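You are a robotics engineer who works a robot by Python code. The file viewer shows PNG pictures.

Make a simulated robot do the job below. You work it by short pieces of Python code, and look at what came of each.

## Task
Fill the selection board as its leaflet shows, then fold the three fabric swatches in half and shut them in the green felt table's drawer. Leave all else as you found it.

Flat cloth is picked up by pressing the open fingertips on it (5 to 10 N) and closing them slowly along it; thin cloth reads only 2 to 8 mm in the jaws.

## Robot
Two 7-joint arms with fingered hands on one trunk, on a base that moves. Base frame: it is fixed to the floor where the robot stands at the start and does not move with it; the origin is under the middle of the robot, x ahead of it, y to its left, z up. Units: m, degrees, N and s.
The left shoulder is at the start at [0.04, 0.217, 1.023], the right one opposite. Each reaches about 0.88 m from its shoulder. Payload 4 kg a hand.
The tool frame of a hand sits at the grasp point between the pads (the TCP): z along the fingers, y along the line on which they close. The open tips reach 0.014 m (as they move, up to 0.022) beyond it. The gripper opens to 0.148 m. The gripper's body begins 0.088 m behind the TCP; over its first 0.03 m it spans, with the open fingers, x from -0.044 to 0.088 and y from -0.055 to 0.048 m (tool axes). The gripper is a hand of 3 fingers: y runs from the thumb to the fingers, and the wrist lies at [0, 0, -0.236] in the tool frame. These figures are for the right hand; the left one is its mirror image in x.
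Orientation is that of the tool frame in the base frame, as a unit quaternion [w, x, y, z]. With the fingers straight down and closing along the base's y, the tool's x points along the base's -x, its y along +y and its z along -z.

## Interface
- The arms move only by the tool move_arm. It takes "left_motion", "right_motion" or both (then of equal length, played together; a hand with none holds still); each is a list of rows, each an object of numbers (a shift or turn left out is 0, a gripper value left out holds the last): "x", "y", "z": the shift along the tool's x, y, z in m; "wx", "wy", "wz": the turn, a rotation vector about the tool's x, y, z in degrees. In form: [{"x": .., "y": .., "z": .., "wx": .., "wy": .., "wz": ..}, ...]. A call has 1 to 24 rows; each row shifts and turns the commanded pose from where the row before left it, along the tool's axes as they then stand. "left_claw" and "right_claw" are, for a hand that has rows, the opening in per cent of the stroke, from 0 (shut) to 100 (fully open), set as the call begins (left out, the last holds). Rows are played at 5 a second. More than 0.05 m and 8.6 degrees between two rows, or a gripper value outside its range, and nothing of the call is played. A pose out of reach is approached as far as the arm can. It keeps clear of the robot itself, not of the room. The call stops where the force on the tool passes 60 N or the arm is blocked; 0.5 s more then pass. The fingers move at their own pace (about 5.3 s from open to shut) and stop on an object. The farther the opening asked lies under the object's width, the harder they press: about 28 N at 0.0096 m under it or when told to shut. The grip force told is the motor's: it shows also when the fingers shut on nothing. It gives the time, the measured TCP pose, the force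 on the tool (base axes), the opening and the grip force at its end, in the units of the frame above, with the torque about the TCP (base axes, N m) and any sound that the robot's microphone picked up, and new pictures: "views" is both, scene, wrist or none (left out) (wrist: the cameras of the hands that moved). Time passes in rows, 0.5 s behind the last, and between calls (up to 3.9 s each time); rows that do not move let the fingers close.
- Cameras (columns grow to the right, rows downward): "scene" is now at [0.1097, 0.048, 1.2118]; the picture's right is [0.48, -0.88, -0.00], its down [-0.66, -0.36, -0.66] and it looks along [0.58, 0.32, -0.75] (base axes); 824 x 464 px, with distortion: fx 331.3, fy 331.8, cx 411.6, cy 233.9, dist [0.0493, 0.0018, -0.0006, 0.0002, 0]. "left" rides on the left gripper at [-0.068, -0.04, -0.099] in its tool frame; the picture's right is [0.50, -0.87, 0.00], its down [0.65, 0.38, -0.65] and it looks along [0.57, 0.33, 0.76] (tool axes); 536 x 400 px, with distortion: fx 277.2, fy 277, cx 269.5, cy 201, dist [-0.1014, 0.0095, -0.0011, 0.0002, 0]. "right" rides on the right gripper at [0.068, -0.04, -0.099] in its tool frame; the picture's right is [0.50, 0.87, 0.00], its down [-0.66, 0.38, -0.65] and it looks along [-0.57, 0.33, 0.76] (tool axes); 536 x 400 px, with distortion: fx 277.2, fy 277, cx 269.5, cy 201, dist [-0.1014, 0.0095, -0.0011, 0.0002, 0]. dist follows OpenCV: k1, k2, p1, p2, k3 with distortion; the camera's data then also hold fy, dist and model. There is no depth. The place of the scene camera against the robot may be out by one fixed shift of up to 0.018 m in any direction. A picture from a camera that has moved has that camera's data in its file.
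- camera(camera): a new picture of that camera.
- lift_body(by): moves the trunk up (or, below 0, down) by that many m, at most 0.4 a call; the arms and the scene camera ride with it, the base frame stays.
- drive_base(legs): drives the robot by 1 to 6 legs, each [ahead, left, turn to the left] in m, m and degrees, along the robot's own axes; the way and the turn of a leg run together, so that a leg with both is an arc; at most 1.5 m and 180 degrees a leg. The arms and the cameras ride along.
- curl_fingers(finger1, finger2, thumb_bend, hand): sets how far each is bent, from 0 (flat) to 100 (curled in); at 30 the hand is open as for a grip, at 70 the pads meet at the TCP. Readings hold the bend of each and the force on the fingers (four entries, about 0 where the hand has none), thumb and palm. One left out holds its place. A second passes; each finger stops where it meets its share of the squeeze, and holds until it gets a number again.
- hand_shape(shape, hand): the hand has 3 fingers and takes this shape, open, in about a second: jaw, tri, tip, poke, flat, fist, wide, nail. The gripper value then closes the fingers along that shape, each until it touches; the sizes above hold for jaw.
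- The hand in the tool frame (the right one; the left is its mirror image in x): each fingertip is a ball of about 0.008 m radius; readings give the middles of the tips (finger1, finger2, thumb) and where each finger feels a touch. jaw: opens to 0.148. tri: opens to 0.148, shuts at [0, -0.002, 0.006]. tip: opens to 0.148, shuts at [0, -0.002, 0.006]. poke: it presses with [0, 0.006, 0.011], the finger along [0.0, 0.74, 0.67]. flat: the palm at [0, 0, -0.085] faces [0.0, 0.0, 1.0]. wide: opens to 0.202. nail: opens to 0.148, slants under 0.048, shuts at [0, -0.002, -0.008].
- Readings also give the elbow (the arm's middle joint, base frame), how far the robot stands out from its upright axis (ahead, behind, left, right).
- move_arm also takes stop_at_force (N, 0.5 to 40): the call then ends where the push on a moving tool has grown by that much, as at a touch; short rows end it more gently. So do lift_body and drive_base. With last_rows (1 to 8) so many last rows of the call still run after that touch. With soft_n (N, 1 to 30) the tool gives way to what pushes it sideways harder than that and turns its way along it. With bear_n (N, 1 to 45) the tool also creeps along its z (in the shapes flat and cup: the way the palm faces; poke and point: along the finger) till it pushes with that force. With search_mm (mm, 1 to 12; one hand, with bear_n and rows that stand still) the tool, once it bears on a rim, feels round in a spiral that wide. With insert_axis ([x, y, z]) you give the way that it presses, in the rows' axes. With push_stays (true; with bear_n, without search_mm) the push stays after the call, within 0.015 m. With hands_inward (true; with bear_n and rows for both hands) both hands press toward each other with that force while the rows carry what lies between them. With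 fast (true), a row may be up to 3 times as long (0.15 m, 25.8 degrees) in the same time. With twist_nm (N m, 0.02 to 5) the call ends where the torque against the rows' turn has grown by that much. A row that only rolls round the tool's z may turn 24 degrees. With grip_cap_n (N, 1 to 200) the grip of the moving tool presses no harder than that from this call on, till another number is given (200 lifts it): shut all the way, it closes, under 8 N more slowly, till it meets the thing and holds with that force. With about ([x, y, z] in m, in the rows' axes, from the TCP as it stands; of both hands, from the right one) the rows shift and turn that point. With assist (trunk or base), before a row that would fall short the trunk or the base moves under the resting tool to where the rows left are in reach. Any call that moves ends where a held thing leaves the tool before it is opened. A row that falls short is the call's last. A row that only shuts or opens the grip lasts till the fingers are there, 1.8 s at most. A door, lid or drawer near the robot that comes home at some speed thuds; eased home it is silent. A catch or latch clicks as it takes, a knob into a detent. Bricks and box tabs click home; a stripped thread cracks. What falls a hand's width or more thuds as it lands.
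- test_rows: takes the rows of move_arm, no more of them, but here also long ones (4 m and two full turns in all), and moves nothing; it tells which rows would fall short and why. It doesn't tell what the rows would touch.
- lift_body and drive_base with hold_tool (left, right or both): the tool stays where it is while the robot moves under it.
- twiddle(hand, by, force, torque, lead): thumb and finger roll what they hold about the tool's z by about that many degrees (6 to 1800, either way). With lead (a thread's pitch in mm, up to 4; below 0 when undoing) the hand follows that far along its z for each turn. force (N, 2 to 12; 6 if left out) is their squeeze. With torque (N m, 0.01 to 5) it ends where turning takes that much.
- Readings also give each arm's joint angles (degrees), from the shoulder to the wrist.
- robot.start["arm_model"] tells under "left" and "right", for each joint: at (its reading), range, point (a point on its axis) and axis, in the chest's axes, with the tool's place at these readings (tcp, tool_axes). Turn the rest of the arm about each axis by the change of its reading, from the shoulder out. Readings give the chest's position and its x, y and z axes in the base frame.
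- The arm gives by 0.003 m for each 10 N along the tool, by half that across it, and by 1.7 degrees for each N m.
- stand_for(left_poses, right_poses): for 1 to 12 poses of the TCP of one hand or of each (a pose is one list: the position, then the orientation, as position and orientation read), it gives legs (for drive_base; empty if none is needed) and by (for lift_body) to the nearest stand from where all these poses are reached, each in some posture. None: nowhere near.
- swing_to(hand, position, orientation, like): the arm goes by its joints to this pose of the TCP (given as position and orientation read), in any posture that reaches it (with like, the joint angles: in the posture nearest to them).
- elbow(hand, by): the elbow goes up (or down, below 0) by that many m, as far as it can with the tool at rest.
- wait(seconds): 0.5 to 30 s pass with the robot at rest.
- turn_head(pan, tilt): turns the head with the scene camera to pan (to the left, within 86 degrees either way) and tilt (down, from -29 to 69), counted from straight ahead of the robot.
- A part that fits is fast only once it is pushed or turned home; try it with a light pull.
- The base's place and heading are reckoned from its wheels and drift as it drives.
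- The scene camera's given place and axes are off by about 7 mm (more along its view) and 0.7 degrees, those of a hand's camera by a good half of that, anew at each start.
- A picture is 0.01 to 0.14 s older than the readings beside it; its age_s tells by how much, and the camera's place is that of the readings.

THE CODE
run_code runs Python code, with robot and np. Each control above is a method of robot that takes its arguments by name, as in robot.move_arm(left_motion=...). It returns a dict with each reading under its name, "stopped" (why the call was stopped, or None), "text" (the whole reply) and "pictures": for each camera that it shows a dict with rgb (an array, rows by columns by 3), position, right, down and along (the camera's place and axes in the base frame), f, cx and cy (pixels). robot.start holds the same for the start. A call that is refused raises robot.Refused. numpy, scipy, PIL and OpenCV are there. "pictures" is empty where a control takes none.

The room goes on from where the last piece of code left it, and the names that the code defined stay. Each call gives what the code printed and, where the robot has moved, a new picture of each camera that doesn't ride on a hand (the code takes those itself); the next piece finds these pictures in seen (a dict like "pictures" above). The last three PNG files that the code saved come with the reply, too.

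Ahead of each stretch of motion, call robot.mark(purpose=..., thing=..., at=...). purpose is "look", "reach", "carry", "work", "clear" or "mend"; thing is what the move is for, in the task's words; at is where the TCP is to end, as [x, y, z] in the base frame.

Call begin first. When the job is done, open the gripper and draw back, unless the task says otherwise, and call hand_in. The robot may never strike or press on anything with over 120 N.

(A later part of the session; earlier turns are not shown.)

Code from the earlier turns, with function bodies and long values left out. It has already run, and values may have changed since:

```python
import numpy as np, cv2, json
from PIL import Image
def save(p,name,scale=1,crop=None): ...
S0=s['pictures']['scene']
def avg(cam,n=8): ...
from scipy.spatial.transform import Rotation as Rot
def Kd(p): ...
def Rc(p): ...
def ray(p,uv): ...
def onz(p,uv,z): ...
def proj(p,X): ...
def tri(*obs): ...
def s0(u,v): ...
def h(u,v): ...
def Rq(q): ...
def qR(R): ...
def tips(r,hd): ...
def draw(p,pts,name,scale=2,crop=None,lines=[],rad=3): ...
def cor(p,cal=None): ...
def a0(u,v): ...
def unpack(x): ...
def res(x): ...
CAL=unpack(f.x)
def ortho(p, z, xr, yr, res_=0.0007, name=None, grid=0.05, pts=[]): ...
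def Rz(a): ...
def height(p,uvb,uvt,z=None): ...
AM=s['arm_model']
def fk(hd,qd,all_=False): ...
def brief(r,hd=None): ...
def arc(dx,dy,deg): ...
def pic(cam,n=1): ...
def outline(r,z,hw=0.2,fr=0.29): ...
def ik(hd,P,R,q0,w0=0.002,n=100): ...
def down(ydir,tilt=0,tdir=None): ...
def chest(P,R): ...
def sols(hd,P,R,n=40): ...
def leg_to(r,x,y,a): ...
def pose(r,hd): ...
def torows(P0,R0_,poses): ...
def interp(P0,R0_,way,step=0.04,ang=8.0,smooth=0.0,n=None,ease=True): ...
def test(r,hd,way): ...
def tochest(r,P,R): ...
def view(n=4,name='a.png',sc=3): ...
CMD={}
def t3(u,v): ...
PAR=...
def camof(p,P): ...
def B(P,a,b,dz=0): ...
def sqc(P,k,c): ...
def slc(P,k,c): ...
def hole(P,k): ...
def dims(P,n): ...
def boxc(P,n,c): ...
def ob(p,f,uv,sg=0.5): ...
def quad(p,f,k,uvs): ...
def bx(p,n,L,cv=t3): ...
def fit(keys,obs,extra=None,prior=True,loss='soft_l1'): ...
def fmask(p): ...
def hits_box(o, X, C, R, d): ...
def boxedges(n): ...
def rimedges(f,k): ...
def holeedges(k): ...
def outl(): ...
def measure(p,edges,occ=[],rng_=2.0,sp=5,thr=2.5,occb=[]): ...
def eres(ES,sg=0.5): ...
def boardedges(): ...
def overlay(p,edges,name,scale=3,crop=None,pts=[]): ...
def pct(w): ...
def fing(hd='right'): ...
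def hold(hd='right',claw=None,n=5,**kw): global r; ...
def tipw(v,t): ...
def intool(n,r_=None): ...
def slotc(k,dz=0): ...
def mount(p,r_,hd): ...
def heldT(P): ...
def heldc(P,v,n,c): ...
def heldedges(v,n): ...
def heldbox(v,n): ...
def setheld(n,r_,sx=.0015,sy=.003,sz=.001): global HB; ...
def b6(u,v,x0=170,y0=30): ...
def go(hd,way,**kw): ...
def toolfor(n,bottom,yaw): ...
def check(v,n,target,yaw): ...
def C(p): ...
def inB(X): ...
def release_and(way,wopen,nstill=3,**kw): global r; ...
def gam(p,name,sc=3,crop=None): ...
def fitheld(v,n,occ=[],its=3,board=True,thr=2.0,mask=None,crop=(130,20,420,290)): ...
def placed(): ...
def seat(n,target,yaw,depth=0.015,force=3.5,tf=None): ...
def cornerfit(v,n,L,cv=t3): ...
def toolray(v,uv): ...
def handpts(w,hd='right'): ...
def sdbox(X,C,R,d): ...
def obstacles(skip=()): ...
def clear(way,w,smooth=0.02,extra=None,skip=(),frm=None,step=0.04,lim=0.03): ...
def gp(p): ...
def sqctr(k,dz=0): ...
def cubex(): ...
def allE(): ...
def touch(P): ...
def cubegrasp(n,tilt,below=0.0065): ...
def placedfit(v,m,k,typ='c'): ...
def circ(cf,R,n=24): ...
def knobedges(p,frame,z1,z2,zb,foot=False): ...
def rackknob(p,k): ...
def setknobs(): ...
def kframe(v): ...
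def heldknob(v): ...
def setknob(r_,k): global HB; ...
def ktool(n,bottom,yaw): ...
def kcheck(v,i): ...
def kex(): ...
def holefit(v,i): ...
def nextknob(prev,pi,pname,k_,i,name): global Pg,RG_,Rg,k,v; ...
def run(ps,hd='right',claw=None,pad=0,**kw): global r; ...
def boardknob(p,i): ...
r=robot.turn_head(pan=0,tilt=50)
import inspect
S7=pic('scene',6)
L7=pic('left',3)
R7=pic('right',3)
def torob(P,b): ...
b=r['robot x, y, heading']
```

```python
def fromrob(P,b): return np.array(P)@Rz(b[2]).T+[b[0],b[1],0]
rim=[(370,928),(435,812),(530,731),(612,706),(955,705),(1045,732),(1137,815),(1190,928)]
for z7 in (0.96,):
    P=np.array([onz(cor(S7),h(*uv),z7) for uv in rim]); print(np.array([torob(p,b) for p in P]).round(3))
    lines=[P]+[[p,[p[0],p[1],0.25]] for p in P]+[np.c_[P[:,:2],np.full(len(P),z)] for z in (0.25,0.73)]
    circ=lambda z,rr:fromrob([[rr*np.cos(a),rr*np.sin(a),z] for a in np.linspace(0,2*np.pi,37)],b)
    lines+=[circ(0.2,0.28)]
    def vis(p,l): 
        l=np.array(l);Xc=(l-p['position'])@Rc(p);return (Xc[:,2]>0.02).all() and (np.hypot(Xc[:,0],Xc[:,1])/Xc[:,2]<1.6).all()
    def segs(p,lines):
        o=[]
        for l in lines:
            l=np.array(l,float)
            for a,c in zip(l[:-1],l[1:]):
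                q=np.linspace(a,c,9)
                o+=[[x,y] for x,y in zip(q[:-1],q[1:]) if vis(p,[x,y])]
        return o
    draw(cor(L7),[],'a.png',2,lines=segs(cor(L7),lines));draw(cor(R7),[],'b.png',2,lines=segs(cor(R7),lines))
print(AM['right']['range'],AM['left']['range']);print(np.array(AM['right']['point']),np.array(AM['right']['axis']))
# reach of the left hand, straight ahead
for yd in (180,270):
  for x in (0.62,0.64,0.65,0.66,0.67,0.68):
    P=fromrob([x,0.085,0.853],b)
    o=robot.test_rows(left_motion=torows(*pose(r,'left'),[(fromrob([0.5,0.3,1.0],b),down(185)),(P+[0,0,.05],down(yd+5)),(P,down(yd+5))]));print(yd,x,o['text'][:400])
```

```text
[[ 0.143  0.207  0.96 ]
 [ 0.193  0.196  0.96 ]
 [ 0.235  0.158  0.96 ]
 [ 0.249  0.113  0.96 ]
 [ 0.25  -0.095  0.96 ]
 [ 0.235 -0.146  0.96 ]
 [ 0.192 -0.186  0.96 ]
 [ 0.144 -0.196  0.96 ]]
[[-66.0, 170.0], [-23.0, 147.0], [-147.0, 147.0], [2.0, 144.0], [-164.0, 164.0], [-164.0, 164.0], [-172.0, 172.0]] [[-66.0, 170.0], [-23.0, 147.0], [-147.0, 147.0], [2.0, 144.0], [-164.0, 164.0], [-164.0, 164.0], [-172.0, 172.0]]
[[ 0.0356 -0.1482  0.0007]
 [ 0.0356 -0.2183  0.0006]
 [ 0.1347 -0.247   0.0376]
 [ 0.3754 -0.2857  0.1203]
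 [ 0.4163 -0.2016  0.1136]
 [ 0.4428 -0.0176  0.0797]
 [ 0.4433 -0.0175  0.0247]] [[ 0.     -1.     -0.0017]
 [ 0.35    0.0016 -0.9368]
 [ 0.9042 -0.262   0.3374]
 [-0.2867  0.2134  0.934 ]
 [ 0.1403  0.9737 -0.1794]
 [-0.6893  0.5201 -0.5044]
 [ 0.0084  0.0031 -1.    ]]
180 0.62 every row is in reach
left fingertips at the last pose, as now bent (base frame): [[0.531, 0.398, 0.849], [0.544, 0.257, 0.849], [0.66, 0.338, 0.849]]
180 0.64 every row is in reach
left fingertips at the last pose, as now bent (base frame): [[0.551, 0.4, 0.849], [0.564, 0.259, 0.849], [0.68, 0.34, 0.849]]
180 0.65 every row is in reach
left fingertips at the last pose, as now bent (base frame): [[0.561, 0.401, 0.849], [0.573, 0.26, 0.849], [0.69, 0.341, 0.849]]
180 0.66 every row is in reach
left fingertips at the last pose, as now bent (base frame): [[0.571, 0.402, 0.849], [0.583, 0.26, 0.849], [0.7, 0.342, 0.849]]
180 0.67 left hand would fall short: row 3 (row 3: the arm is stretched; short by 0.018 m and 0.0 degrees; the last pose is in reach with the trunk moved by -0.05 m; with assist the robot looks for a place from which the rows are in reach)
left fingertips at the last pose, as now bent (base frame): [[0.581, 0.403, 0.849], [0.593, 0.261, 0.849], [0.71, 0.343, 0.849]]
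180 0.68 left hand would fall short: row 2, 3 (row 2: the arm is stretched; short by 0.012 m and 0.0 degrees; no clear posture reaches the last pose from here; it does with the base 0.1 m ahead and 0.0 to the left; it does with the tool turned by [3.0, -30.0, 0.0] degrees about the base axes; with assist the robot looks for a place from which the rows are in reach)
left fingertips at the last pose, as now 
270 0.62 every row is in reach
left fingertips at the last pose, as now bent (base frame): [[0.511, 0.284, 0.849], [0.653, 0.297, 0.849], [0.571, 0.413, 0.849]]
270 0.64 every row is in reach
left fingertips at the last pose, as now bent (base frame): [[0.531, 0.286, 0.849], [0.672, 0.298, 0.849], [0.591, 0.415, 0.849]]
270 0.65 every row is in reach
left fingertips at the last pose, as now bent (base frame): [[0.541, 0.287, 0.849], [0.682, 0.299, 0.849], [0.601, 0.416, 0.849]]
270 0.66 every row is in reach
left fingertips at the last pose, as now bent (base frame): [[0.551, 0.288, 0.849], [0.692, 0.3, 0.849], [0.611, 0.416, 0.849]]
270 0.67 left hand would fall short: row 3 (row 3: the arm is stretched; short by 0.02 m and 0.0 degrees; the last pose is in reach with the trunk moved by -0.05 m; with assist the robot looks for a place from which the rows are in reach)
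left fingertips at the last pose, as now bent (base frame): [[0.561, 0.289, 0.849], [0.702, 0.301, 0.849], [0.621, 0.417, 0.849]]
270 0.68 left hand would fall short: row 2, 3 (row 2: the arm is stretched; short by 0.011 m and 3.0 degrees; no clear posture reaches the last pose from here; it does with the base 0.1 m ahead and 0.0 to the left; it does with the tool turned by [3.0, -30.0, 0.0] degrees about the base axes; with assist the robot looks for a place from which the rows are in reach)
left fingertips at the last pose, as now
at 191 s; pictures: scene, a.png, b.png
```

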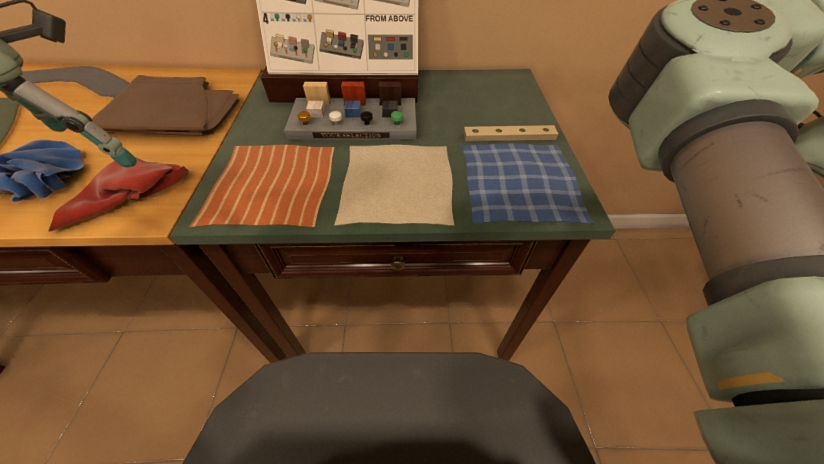

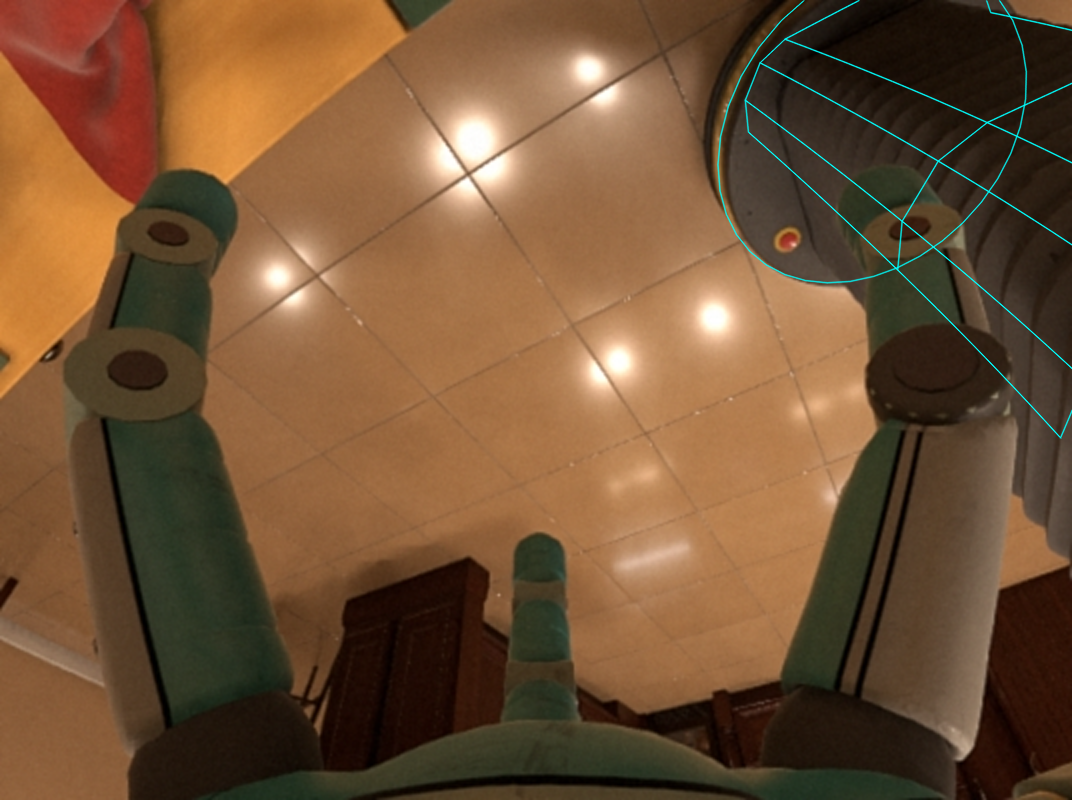

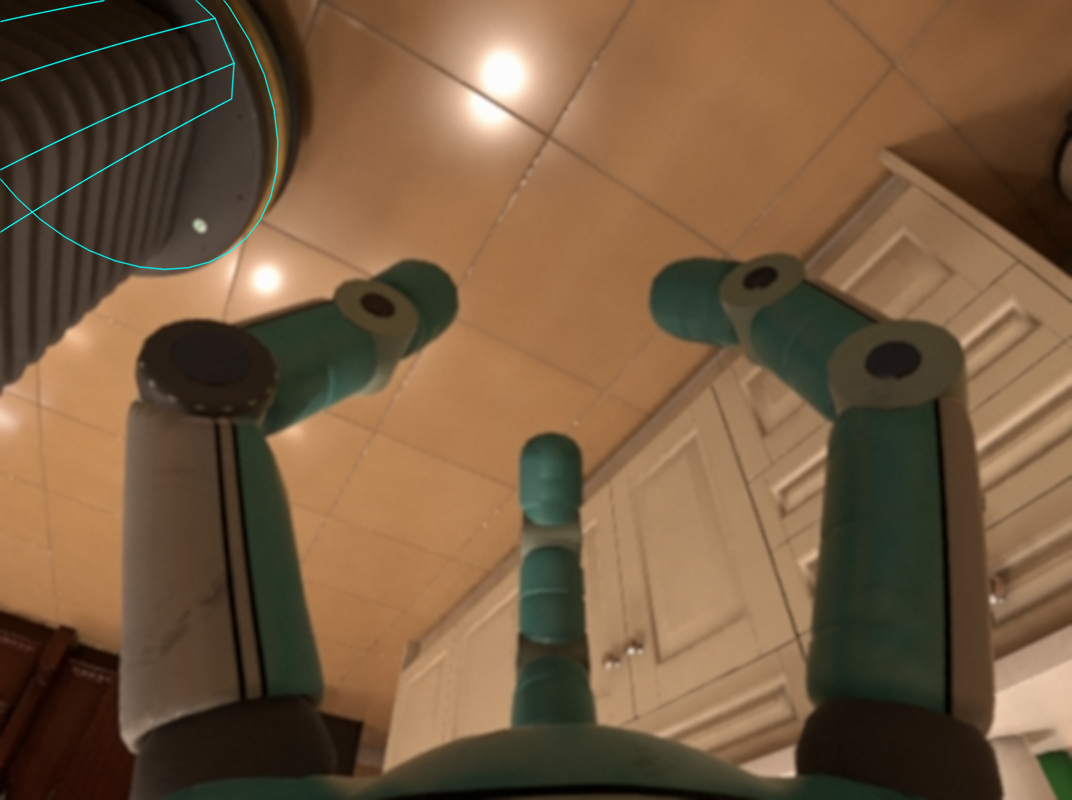

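```python
save(gam(S7) if False else S7,'a.png',4,crop=(160,130,420,300));save(S7,'b.png',4,crop=(380,120,640,290))
c7=C(S7)
A=onz(c7,h(339,474),.84);B=onz(c7,h(1229,460),.84);print(A,B,np.linalg.norm(A-B),np.degrees(np.arctan2(B[0]-A[0],A[1]-B[1])))
print(onz(c7,h(524,139),.84),onz(c7,h(1060,139),.84))
def knobR(pitch,yaw,roll=0):
    # right hand, camera up (+roll)
    z=Rz(yaw)@np.array([np.cos(np.radians(pitch)),0,-np.sin(np.radians(pitch))]);up=np.array([0,0,1.]);up=up-z*(up@z);up/=np.linalg.norm(up)
    R=np.c_[up,np.cross(z,up),z]
    return R@Rz(30+roll)
def pinR(hd,side=5,fwd=0,head=0):
    s=1 if hd=='left' else -1
    R=down(180+30*s)
    R=Rot.from_rotvec([-s*np.radians(side),0,0]).as_matrix()@R
    R=Rot.from_rotvec([0,-np.radians(fwd),0]).as_matrix()@R
    return Rz(head)@R
for hd in ('left','right'):
    R=pinR(hd,5,30);print(hd,R[:,2]);R=pinR(hd);print(np.array([[.866,.5,0],[-.866,.5,0],[0,-1,0],[.076*(1 if hd=='right' else -1),-.044,-.108]])@R.T)
print(knobR(20,10)@[.076,-.044,-.108])
ch=np.array([0.004,0,1.174])
K=[('K1',[.51,-.29,.735],knobR(20,10)),('K2',[.29,-.29,.735],knobR(20,10)),('K3',[.645,-.088,.853],pinR('right')),('K4',[.34,-.1,.81],pinR('right')),('K5',[.47,-.1,.705],pinR('right',5,30))]
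for n,P,R in K:
    print(n)
    so=sols('right',np.array(P)-ch,R,40)
    for s in so[::2]: 
        _,_,pp,_=fk('right',s[1],True);print('  ',s[1],s[2],(pp[3]+ch).round(2))
```

```text
[0.4467 0.6987 0.84  ] [ 0.5506 -0.1883  0.84  ] 0.8930181230328456 6.685136706047833
[1.1527 0.7801 0.84  ] [ 1.2524 -0.1089  0.84  ]
left [ 0.4981 -0.0872 -0.8627]
[[-0.     -0.9962  0.0872]
 [-0.866   0.4981 -0.0436]
 [ 0.866   0.4981 -0.0436]
 [ 0.0001  0.0969  0.0999]]
right [ 0.4981  0.0872 -0.8627]
[[-0.866  -0.4981 -0.0436]
 [-0.      0.9962  0.0872]
 [ 0.866  -0.4981 -0.0436]
 [ 0.0001 -0.0969  0.0999]]
[-0.0704 -0.0123  0.1195]
K1
   [ -5.  -2.  24. 103.  63. -50.  80.] 21.0 [ 0.04 -0.22  0.81]
   [ -9.  26.  -7. 103.  24. -23. 133.] 39.0 [ 0.02 -0.37  0.84]
   [ -6.  36. -20. 103.  -6. -22. 172.] 0.0 [ 0.04 -0.42  0.87]
   [  -4.   40.  -27.  103.  -18.  -24. -171.] 1.0 [ 0.05 -0.44  0.88]
   [  10.   52.  -52.  103.  -35.  -37. -132.] 40.0 [ 0.1  -0.49  0.94]
   [  18.   55.  -65.  103.  -37.  -44. -122.] 41.0 [ 0.12 -0.5   0.96]
   [  65.  -17.  135.  103.   53. -126.   26.] 6.0 [ 0.35 -0.13  1.01]
   [  71.   -9.  147.  103.   45. -127.   15.] 0.0 [ 0.38 -0.18  1.03]
   [  71.   -9.  147.  103.   45. -127.   15.] 0.0 [ 0.38 -0.18  1.03]
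   [  63.   51. -132.  103.  -26.  -76.  -82.] 15.0 [ 0.25 -0.49  1.04]
   [  -2.   -8.   31.  103. -145.   58. -136.] 15.0 [ 0.05 -0.18  0.81]
   [  -9.   24.   -5.  103. -163.   24.  -67.] 1.0 [ 0.02 -0.36  0.84]
   [ -3.  42. -28. 103. 146.  25.   1.] 18.0 [ 0.05 -0.45  0.89]
   [  4.  49. -43. 103. 131.  32.  21.] 33.0 [ 0.08 -0.48  0.92]
   [ 11.  53. -55. 103. 124.  39.  30.] 40.0 [ 0.1  -0.49  0.94]
   [ 57. -23. 122. 103. 156. 121. 133.] 0.0 [ 0.32 -0.1   0.97]
   [ 69. -11. 144. 103. 136. 127. 107.] 3.0 [ 0.37 -0.17  1.02]
K2
   [-28. -19.  46. 121.  95. -70.  59.] 4.0 [-0.11 -0.12  0.85]
   [-34. -14.  38. 121.  93. -59.  58.] 9.0 [-0.14 -0.15  0.86]
   [-47.  24.   2. 121.  -5.  -4. 146.] 19.0 [-0.18 -0.37  0.92]
   [ -47.   27.   -0.  121.  -47.   -5. -170.] 2.0 [-0.18 -0.38  0.93]
   [ -43.   45.  -19.  121.  -71.  -31. -125.] 23.0 [-0.12 -0.47  0.96]
   [ -34.   56.  -37.  121.  -65.  -49. -114.] 23.0 [-0.06 -0.51  0.98]
   [  -7.   65.  -75.  121.  -55.  -73. -101.] 23.0 [ 0.03 -0.54  0.99]
   [-47.  25.   1. 121. 155.   4. -17.] 9.0 [-0.18 -0.37  0.93]
   [-46.  36.  -9. 121. 100.  18.  36.] 20.0 [-0.15 -0.43  0.94]
   [-43.  45. -19. 121.  93.  31.  39.] 23.0 [-0.12 -0.47  0.96]
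   [150. 121. 136. 121.  88.  54.  40.] 11.0 [-0.04 -0.52  0.98]
   [  16.   65. -104.  121.   82.   87.   37.] 23.0 [ 0.08 -0.54  1.  ]
   [  33.   62. -127.  121.   79.  101.   35.] 20.0 [ 0.13 -0.53  1.  ]
K3
   [  63.  -14.   10.   43.   38. -133.  -96.] 9.0 [ 0.37 -0.13  1.04]
   [  67.    1.  -37.   43.   83. -125.  -82.] 24.0 [ 0.39 -0.21  1.06]
   [  72.    6.  -60.   43.   99. -113.  -82.] 29.0 [ 0.39 -0.23  1.08]
   [  95.  -23.  138.   43. -103.  -78. -138.] 0.0 [ 0.38 -0.09  1.18]
   [  75.    7.  -70.   43. -143.  108.   28.] 21.0 [ 0.4  -0.23  1.09]
   [  77.    8.  -77.   43. -135.  104.   31.] 29.0 [ 0.4  -0.24  1.1 ]
   [  79.    8.  -82.   43. -130.  101.   33.] 31.0 [ 0.4  -0.24  1.11]
   [  82.    8.  -91.   43. -119.   96.   35.] 31.0 [ 0.4  -0.24  1.12]
   [  84.    8.  -98.   43. -111.   92.   37.] 31.0 [ 0.4  -0.24  1.13]
   [ 97. -21. 145.  43.  27.  75.   1.] 2.0 [ 0.39 -0.1   1.19]
K4
   [  42.   29.  -60.  129.  115. -143.  -12.] 15.0 [ 0.27 -0.37  0.94]
   [  52.   33.  -72.  129.  107. -125.  -19.] 15.0 [ 0.3  -0.39  0.98]
   [  60.   34.  -82.  129.  102. -113.  -21.] 15.0 [ 0.32 -0.4   1.02]
   [  63.   34.  -86.  129.  101. -110.  -22.] 15.0 [ 0.33 -0.4   1.03]
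   [  94.   27. -124.  129.   88.  -68.  -25.] 15.0 [ 0.38 -0.36  1.18]
   [ 36.  25. -51. 129. 160. 164.  32.] 0.0 [ 0.26 -0.35  0.91]
   [  55.   33.  -76.  129. -157.  120.   78.] 7.0 [ 0.31 -0.39  1.  ]
   [  83.   32. -111.  129. -135.   83.  107.] 15.0 [ 0.36 -0.39  1.13]
K5
   [   4.   -5.  -14.  110.   27. -103. -107.] 18.0 [ 0.1  -0.18  0.81]
   [  13.   14.  -36.  110.   37. -103.  -80.] 34.0 [ 0.15 -0.29  0.83]
   [  16.   18.  -41.  110.   39. -102.  -75.] 34.0 [ 0.16 -0.31  0.84]
   [ 28.  27. -61. 110.  44. -98. -58.] 34.0 [ 0.21 -0.36  0.88]
   [ 37.  31. -74. 110.  45. -94. -49.] 34.0 [ 0.24 -0.38  0.92]
   [ 52.  32. -93. 110.  46. -87. -36.] 34.0 [ 0.3  -0.39  0.97]
   [  4.  -5. -14. 110. 142. 103.   8.] 18.0 [ 0.1  -0.18  0.81]
   [ 28.  27. -60. 110. 164.  98.  62.] 0.0 [ 0.21 -0.36  0.88]
   [ 28.  27. -60. 110. 164.  98.  62.] 0.0 [ 0.21 -0.36  0.88]
at 191 s; pictures: a.png, b.png
```

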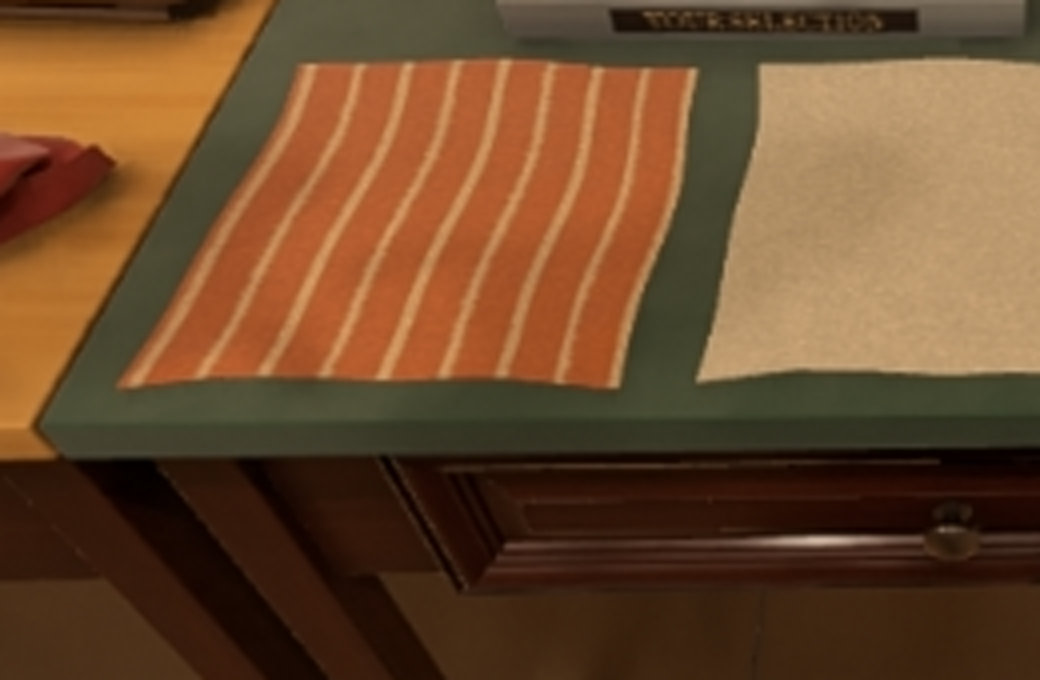

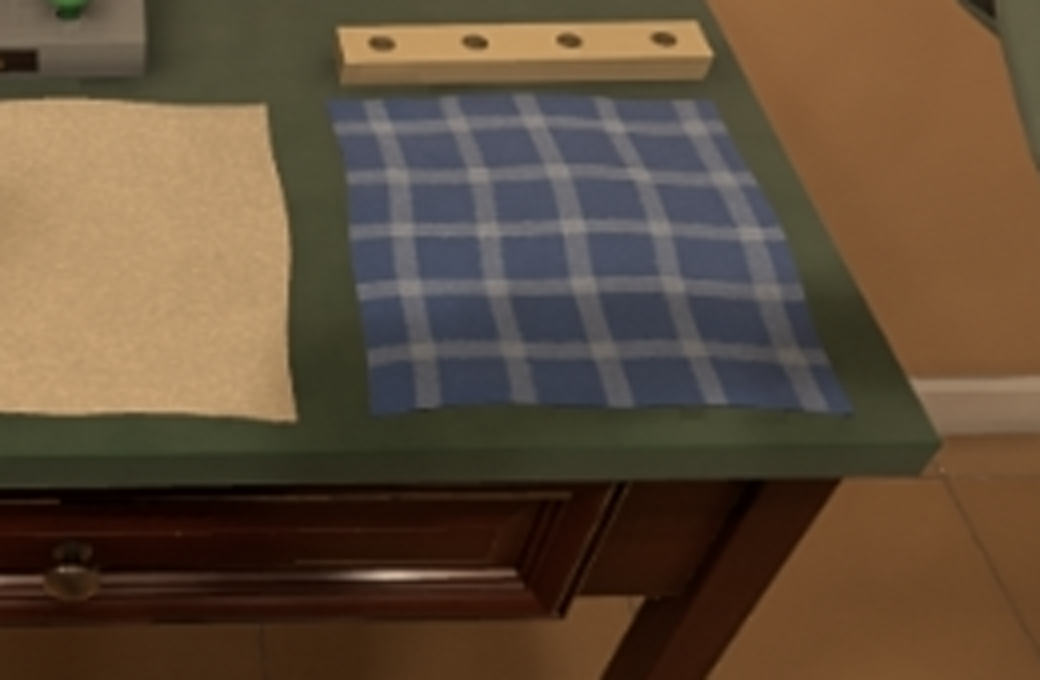

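```python
TF=dict(O=(A+B)/2*[1,1,0],a=6.5)
def W(u,v,z): return TF['O']+Rz(TF['a'])@[u,v,z]
def U(P): return (np.array(P)-TF['O'])@Rz(TF['a'])
def q4(u,v,c): return ((u+.5)/4-.5+c[0],(v+.5)/4-.5+c[1])
ca,cb=(160,130),(380,120)
SW={'orange':[q4(117,388,ca),q4(300,65,ca),q4(698,69,ca),q4(620,389,ca),q4(222,213,ca),q4(667,222,ca)],
    'cream':[q4(696,382,ca),q4(758,65,ca),q4(266,104,cb),q4(297,422,cb),q4(734,215,ca),q4(291,250,cb)],
    'blue':[q4(371,415,cb),q4(329,101,cb),q4(712,101,cb),q4(853,414,cb),q4(350,245,cb),q4(787,240,cb)]}
SWU={}
for k in SW:
    SWU[k]=np.array([U(onz(c7,uv,.842)) for uv in SW[k]]);print(k);print(SWU[k][:,:2].round(3).tolist())
print('base',U([b[0],b[1],0]))
o,v=ray(c7,q4(953,541,ca));o=U(o);v=v@Rz(TF['a'])
for u in (-.02,0,.02): print('knob',o+v*(u-o[0])/v[0])
o,v=ray(c7,q4(953,512,ca));o=U(o);v=v@Rz(TF['a'])
for u in (.02,.03,.04): print('knob foot',o+v*(u-o[0])/v[0])
for uv in (q4(462,592,ca),q4(565,618,cb),q4(384,458,ca)):
    o,v=ray(c7,uv);o=U(o);v=v@Rz(TF['a']);print([(o+v*(u-o[0])/v[0]).round(3) for u in (.02,.03,.04)])
q0=np.array(r['right_joint angles'])
Pk=np.array([.37,-.31,.785]);Rk=knobR(20,10)
q1,e=ik('right',Pk-ch,Rk,[-10,58,-60,118,-50,-55,-112]);print(q1.round(),e)
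for t in np.linspace(0,1,11):
    p,R,pp,_=fk('right',q0+(q1-q0)*t,True);print(round(t,1),(p+ch).round(2),(pp[5]+ch).round(2),(pp[3]+ch).round(2))
```

```text
orange
[[0.023, 0.418], [0.292, 0.411], [0.289, 0.161], [0.018, 0.168], [0.154, 0.412], [0.145, 0.162]]
cream
[[0.022, 0.13], [0.293, 0.123], [0.291, -0.128], [0.018, -0.12], [0.15, 0.124], [0.151, -0.131]]
blue
[[0.022, -0.16], [0.294, -0.17], [0.287, -0.417], [0.018, -0.409], [0.155, -0.166], [0.153, -0.42]]
base [-0.5339 -0.0012  0.    ]
knob [-0.02   -0.0013  0.7544]
knob [ 0.     -0.0006  0.7248]
knob [0.02   0.0002 0.6952]
knob foot [ 0.02   -0.0005  0.7255]
knob foot [ 0.03   -0.0002  0.7114]
knob foot [0.04   0.0002 0.6973]
[array([0.02 , 0.307, 0.648]), array([0.03 , 0.315, 0.632]), array([0.04 , 0.322, 0.616])]
[array([ 0.02 , -0.312,  0.645]), array([ 0.03 , -0.319,  0.63 ]), array([ 0.04 , -0.325,  0.614])]
[array([0.02 , 0.307, 0.785]), array([0.03 , 0.314, 0.772]), array([0.04 , 0.322, 0.759])]
[  -8.   69.  -56.  126.  -44.  -57. -114.] 1.7290858809764466e-06
0.0 [ 0.45 -0.54  1.  ] [ 0.45 -0.54  1.23] [ 0.4  -0.26  1.23]
0.1 [ 0.36 -0.64  1.01] [ 0.4  -0.57  1.24] [ 0.4  -0.3   1.17]
0.2 [ 0.29 -0.71  1.08] [ 0.36 -0.58  1.25] [ 0.38 -0.34  1.11]
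0.3 [ 0.25 -0.75  1.17] [ 0.36 -0.56  1.27] [ 0.35 -0.38  1.06]
0.4 [ 0.26 -0.73  1.27] [ 0.37 -0.52  1.27] [ 0.31 -0.41  1.02]
0.5 [ 0.33 -0.68  1.33] [ 0.39 -0.48  1.23] [ 0.27 -0.44  0.99]
0.6 [ 0.42 -0.6   1.33] [ 0.41 -0.43  1.17] [ 0.22 -0.46  0.97]
0.7 [ 0.51 -0.51  1.25] [ 0.4  -0.39  1.08] [ 0.17 -0.49  0.96]
0.8 [ 0.54 -0.43  1.11] [ 0.35 -0.36  0.99] [ 0.12 -0.51  0.97]
0.9 [ 0.5  -0.36  0.94] [ 0.26 -0.35  0.91] [ 0.07 -0.53  0.99]
1.0 [ 0.37 -0.31  0.78] [ 0.15 -0.35  0.87] [ 0.04 -0.55  1.02]
at 191 s; pictures: none, as the robot has not moved
```

```python
c0=C(S0)
save(S0,'a.png',4,crop=(190,110,460,260));save(S0,'b.png',4,crop=(450,150,720,310))
A0=onz(c0,h(411,250),.84);B0=onz(c0,h(1396,503),.84);print(A0,B0,np.linalg.norm(A0-B0),np.degrees(np.arctan2(B0[0]-A0[0],A0[1]-B0[1])))
def totab(p,O,a):
    q=dict(p);q['position']=(np.array(p['position'])-O*np.array([1,1,0]))@Rz(a)
    for k in ('right','down','along'): q[k]=np.array(p[k])@Rz(a)
    return q
t0=totab(c0,(A0+B0)/2,np.degrees(np.arctan2(B0[0]-A0[0],A0[1]-B0[1])));t7=totab(c7,TF['O'],TF['a'])
print(t0['position'],t7['position'])
print('knob',tri((t0,h(811,441)),(t7,q4(953,541,ca))))
print('ll',tri((t0,h(583,404)),(t7,q4(462,592,ca))))
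print('lr',tri((t0,h(1103,565)),(t7,q4(565,618,cb))))
print('slab',tri((t0,h(1376,524)),(t7,q4(918,476,cb))))
```

```text
[0.443  0.6964 0.84  ] [ 0.5543 -0.1835  0.84  ] 0.8868838608709197 7.21020721059851
[-0.4287 -0.1754  1.2168] [-0.4329 -0.0168  1.3653]
knob (array([-0.0116, -0.0013,  0.743 ]), [0.0006, 0.0006])
ll (array([0.0039, 0.2952, 0.6748]), [0.0007, 0.0007])
lr (array([-0.0006, -0.2988,  0.6774]), [0.0005, 0.0005])
slab (array([-0.0098, -0.4387,  0.8251]), [0.0001, 0.0001])
at 191 s; pictures: a.png, b.png
```

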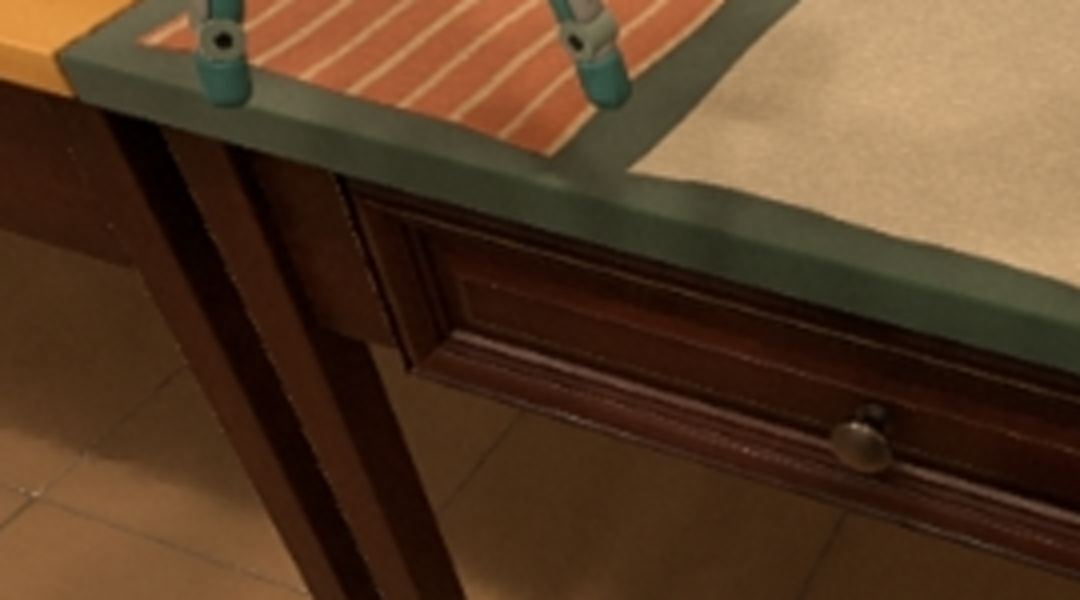

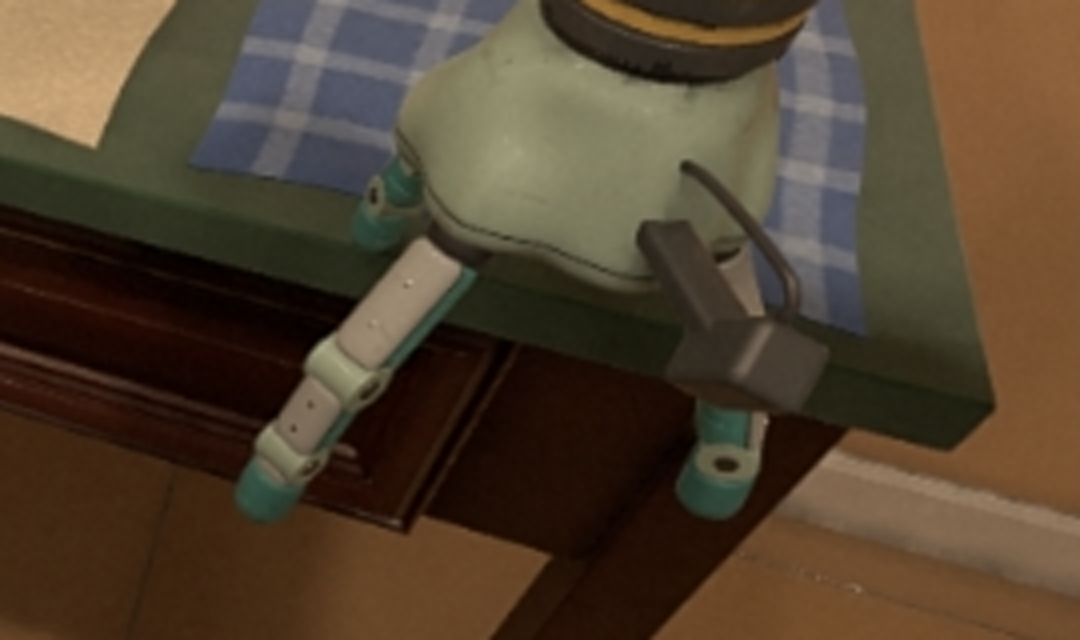

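```python
Pk=np.array([.36,-.33,.79]);Rk=knobR(20,10)
q1,e=ik('right',Pk-ch,Rk,[-5,66,-62,124,-48,-60,-112]);print(q1.round(),e)
Pw=fromrob(Pk,b);Rw=Rz(b[2])@Rk
robot.mark(purpose='reach',thing="the green felt table's drawer knob",at=[float(x) for x in Pw])
try:
    r=robot.swing_to(hand='right',position=[float(x) for x in Pw],orientation=[float(x) for x in qR(Rw)],like=[float(x) for x in q1])
    CMD['right']=(Pw,Rw);brief(r);print(r['text'][:300])
except robot.Refused as e: print('refused',e)
p=pic('right');save(p,'a.png',2)
```

```text
[  -6.   74.  -61.  126.  -47.  -60. -107.] 1.0702190443720194e-06
t=195.7 stopped=None
left: p=[0.3761 0.6588 1.0915] q=[-0.003, -0.044, 0.999, -0.001] F=[-0.3, 0.6, -0.7] T=[-0.11, -0.03, -0.01] w=0.1478 g=0.1 J=[107.7, 65.6, -85.6, 94.8, -135.6, 141.7, -114.0] el=[0.127, 0.746, 1.231]
right: p=[ 0.3559 -0.1039  0.7891] q=[-0.219, 0.813, -0.105, 0.53] F=[6.2, 4.4, 0.9] T=[-0.51, 0.41, -0.41] w=0.053 g=0.1 J=[-7.2, 74.0, -59.7, 126.1, -48.0, -59.8, -106.4] el=[0.057, -0.3619, 1.048]
base=[-0.0317, 0.1936, 5.0] chest=[-0.0297, 0.1932, 1.1734]
time: 195.7
left_position: [0.3761, 0.6588, 1.0915]
left_orientation: [-0.003, -0.044, 0.999, -0.001]
left_contact_force: [-0.3, 0.6, -0.7]
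left_torque: [-0.11, -0.03, -0.01]
left_width: 0.1478
left_grip_force: 0.1
left_shape: jaw
left_bend: [30.0, 30.0, 30.0]
left_finger forces: [0.1, 0.0, 0.0, 0.1
at 196 s; pictures: scene, a.png
```

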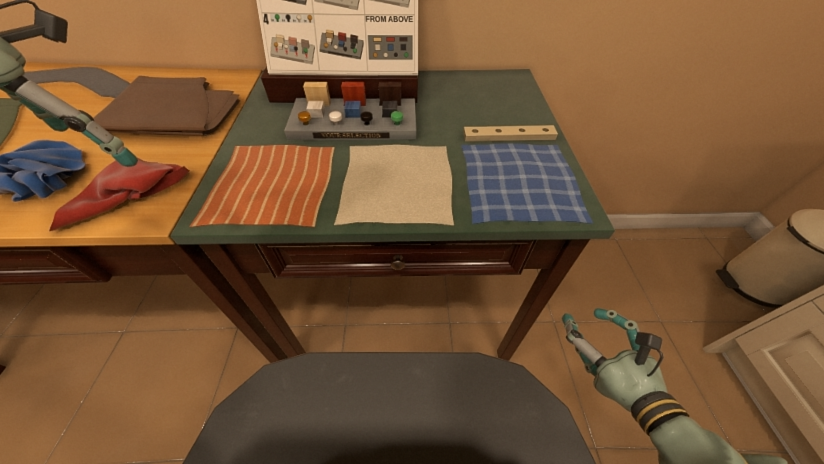

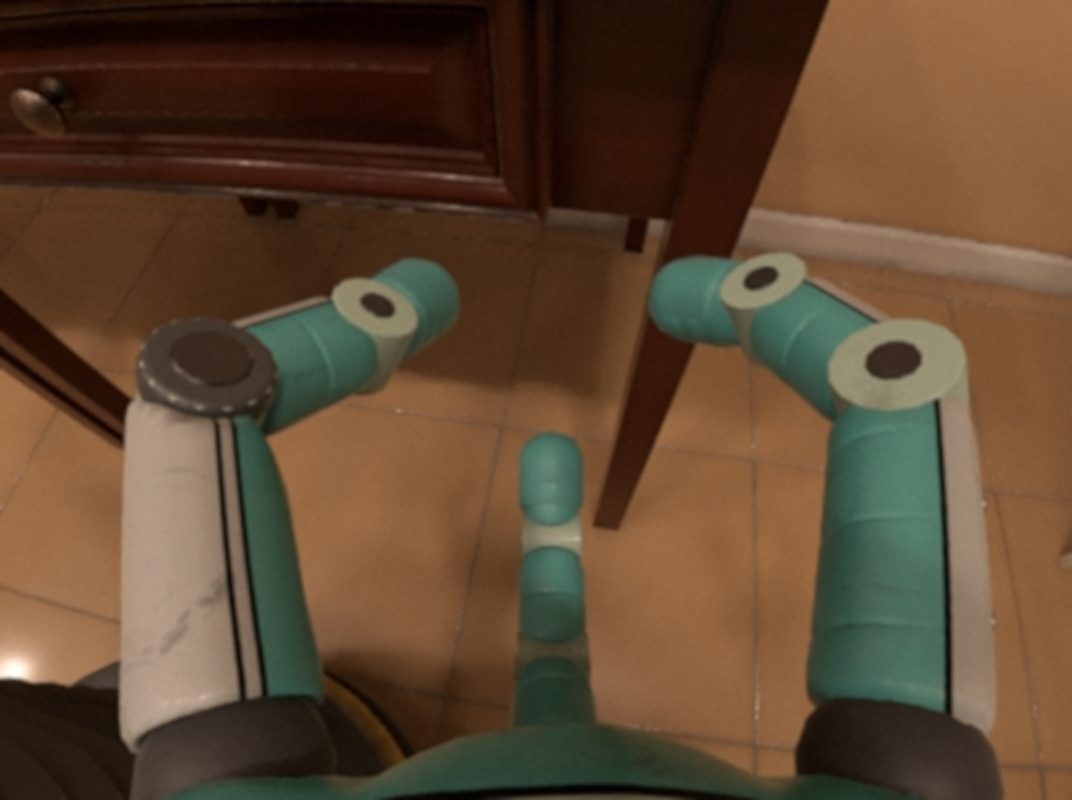

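```python
r=robot.wait(seconds=0.5);brief(r,'right')
R8=pic('right',4);S8=pic('scene',4)
c8=cor(R8);print(torob(c8['position'],b))
for uv in [(0,683),(60,685),(120,688)]:
    o,v=ray(c8,h(*uv));o=torob(o,b);v=v@Rz(b[2]);print([(o+v*(y-o[1])/v[1]).round(3) for y in (-.15,-.1,0,.1)])
X,e=tri((c8,h(38,111)),(C(S8),q4(953,541,ca)));print(U(X),e)
X,e=tri((c8,h(540,217)),(C(S8),q4(565,618,cb)));print(U(X),e)
draw(C(S8),tips(r,'right'),'a.png',5,crop=(520,280,700,400))
save(R8,'b.png',6,crop=(0,10,130,110))
```

```text
t=196.2 stopped=None
right: p=[ 0.3557 -0.1037  0.79  ] q=[-0.22, 0.813, -0.105, 0.529] F=[6.2, 4.3, 0.3] T=[-0.49, 0.31, -0.4] w=0.053 g=0.1 J=[-7.2, 74.1, -59.7, 126.3, -47.9, -59.7, -106.4] el=[0.057, -0.3619, 1.048]
base=[-0.0317, 0.1936, 5.0] chest=[-0.0296, 0.1932, 1.1734]
[ 0.2937 -0.3398  0.9001]
[array([ 0.254, -0.15 ,  0.704]), array([ 0.243, -0.1  ,  0.653]), array([0.222, 0.   , 0.549]), array([0.201, 0.1  , 0.446])]
[array([ 0.255, -0.15 ,  0.675]), array([ 0.245, -0.1  ,  0.615]), array([0.225, 0.   , 0.497]), array([0.205, 0.1  , 0.378])]
[array([ 0.256, -0.15 ,  0.637]), array([ 0.246, -0.1  ,  0.568]), array([0.227, 0.   , 0.43 ]), array([0.207, 0.1  , 0.291])]
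[-0.0028 -0.0014  0.7296] [0.0012, 0.0012]
[ 0.0104 -0.3071  0.6604] [0.0006, 0.0006]
at 196 s; pictures: scene, a.png, b.png
```

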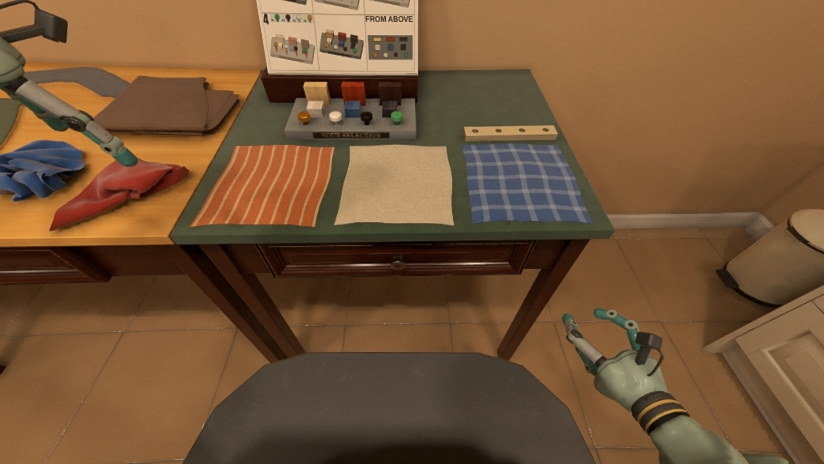

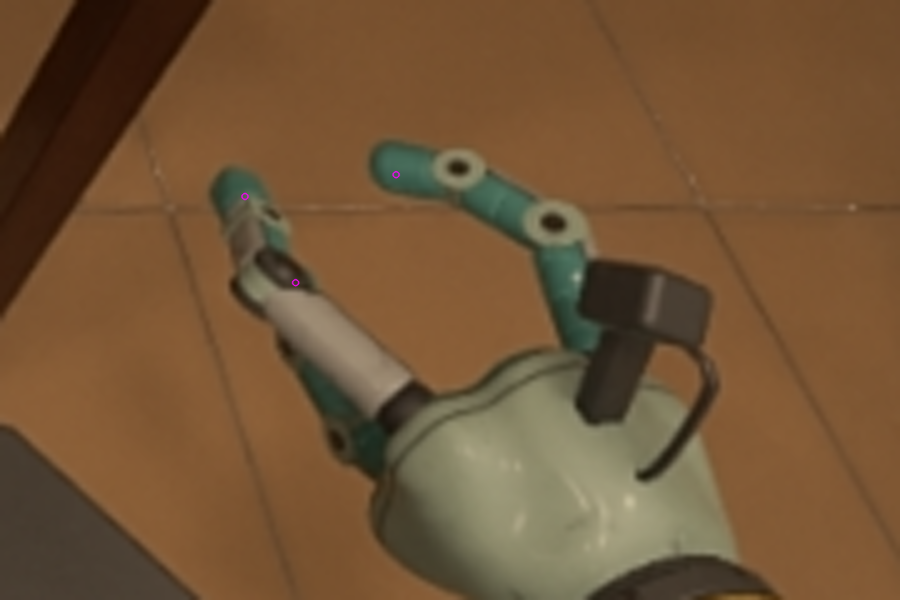

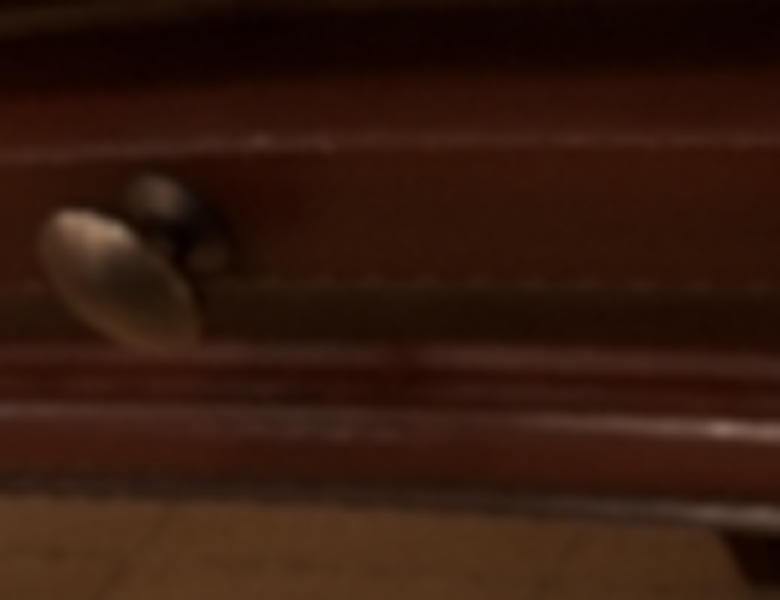

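```python
Pb=W(-0.496,0.287,0)
leg=leg_to(r,Pb[0],Pb[1],TF['a']);print(leg)
robot.mark(purpose='reach',thing="the green felt table's drawer knob",at=[float(x) for x in fromrob(Pk,[Pb[0],Pb[1],TF['a']])])
r=robot.drive_base(legs=[leg]);brief(r);CMD.clear()
b=r['robot x, y, heading']
S9=pic('scene',4);R9=pic('right',4)
save(S9,'a.png',2);save(R9,'b.png',2)
```

```text
[0.03415805764097345, 0.2886577941792173, 1.5]
t=198.7 stopped=None
left: p=[0.3649 0.9701 1.0908] q=[-0.003, -0.06, 0.998, -0.002] F=[-0.9, 0.5, -0.5] T=[-0.1, -0.16, -0.01] w=0.1478 g=0.1 J=[107.7, 65.6, -85.6, 94.8, -135.6, 141.7, -114.1] el=[0.113, 1.049, 1.231]
right: p=[0.3686 0.2069 0.7903] q=[-0.228, 0.814, -0.093, 0.526] F=[6.0, 4.0, 0.7] T=[-0.49, 0.35, -0.32] w=0.053 g=0.1 J=[-7.2, 74.1, -59.7, 126.3, -47.9, -59.7, -106.4] el=[0.078, -0.062, 1.048]
base=[-0.0262, 0.4923, 7.1] chest=[-0.026, 0.492, 1.1734]
at 199 s; pictures: scene, a.png, b.png
```

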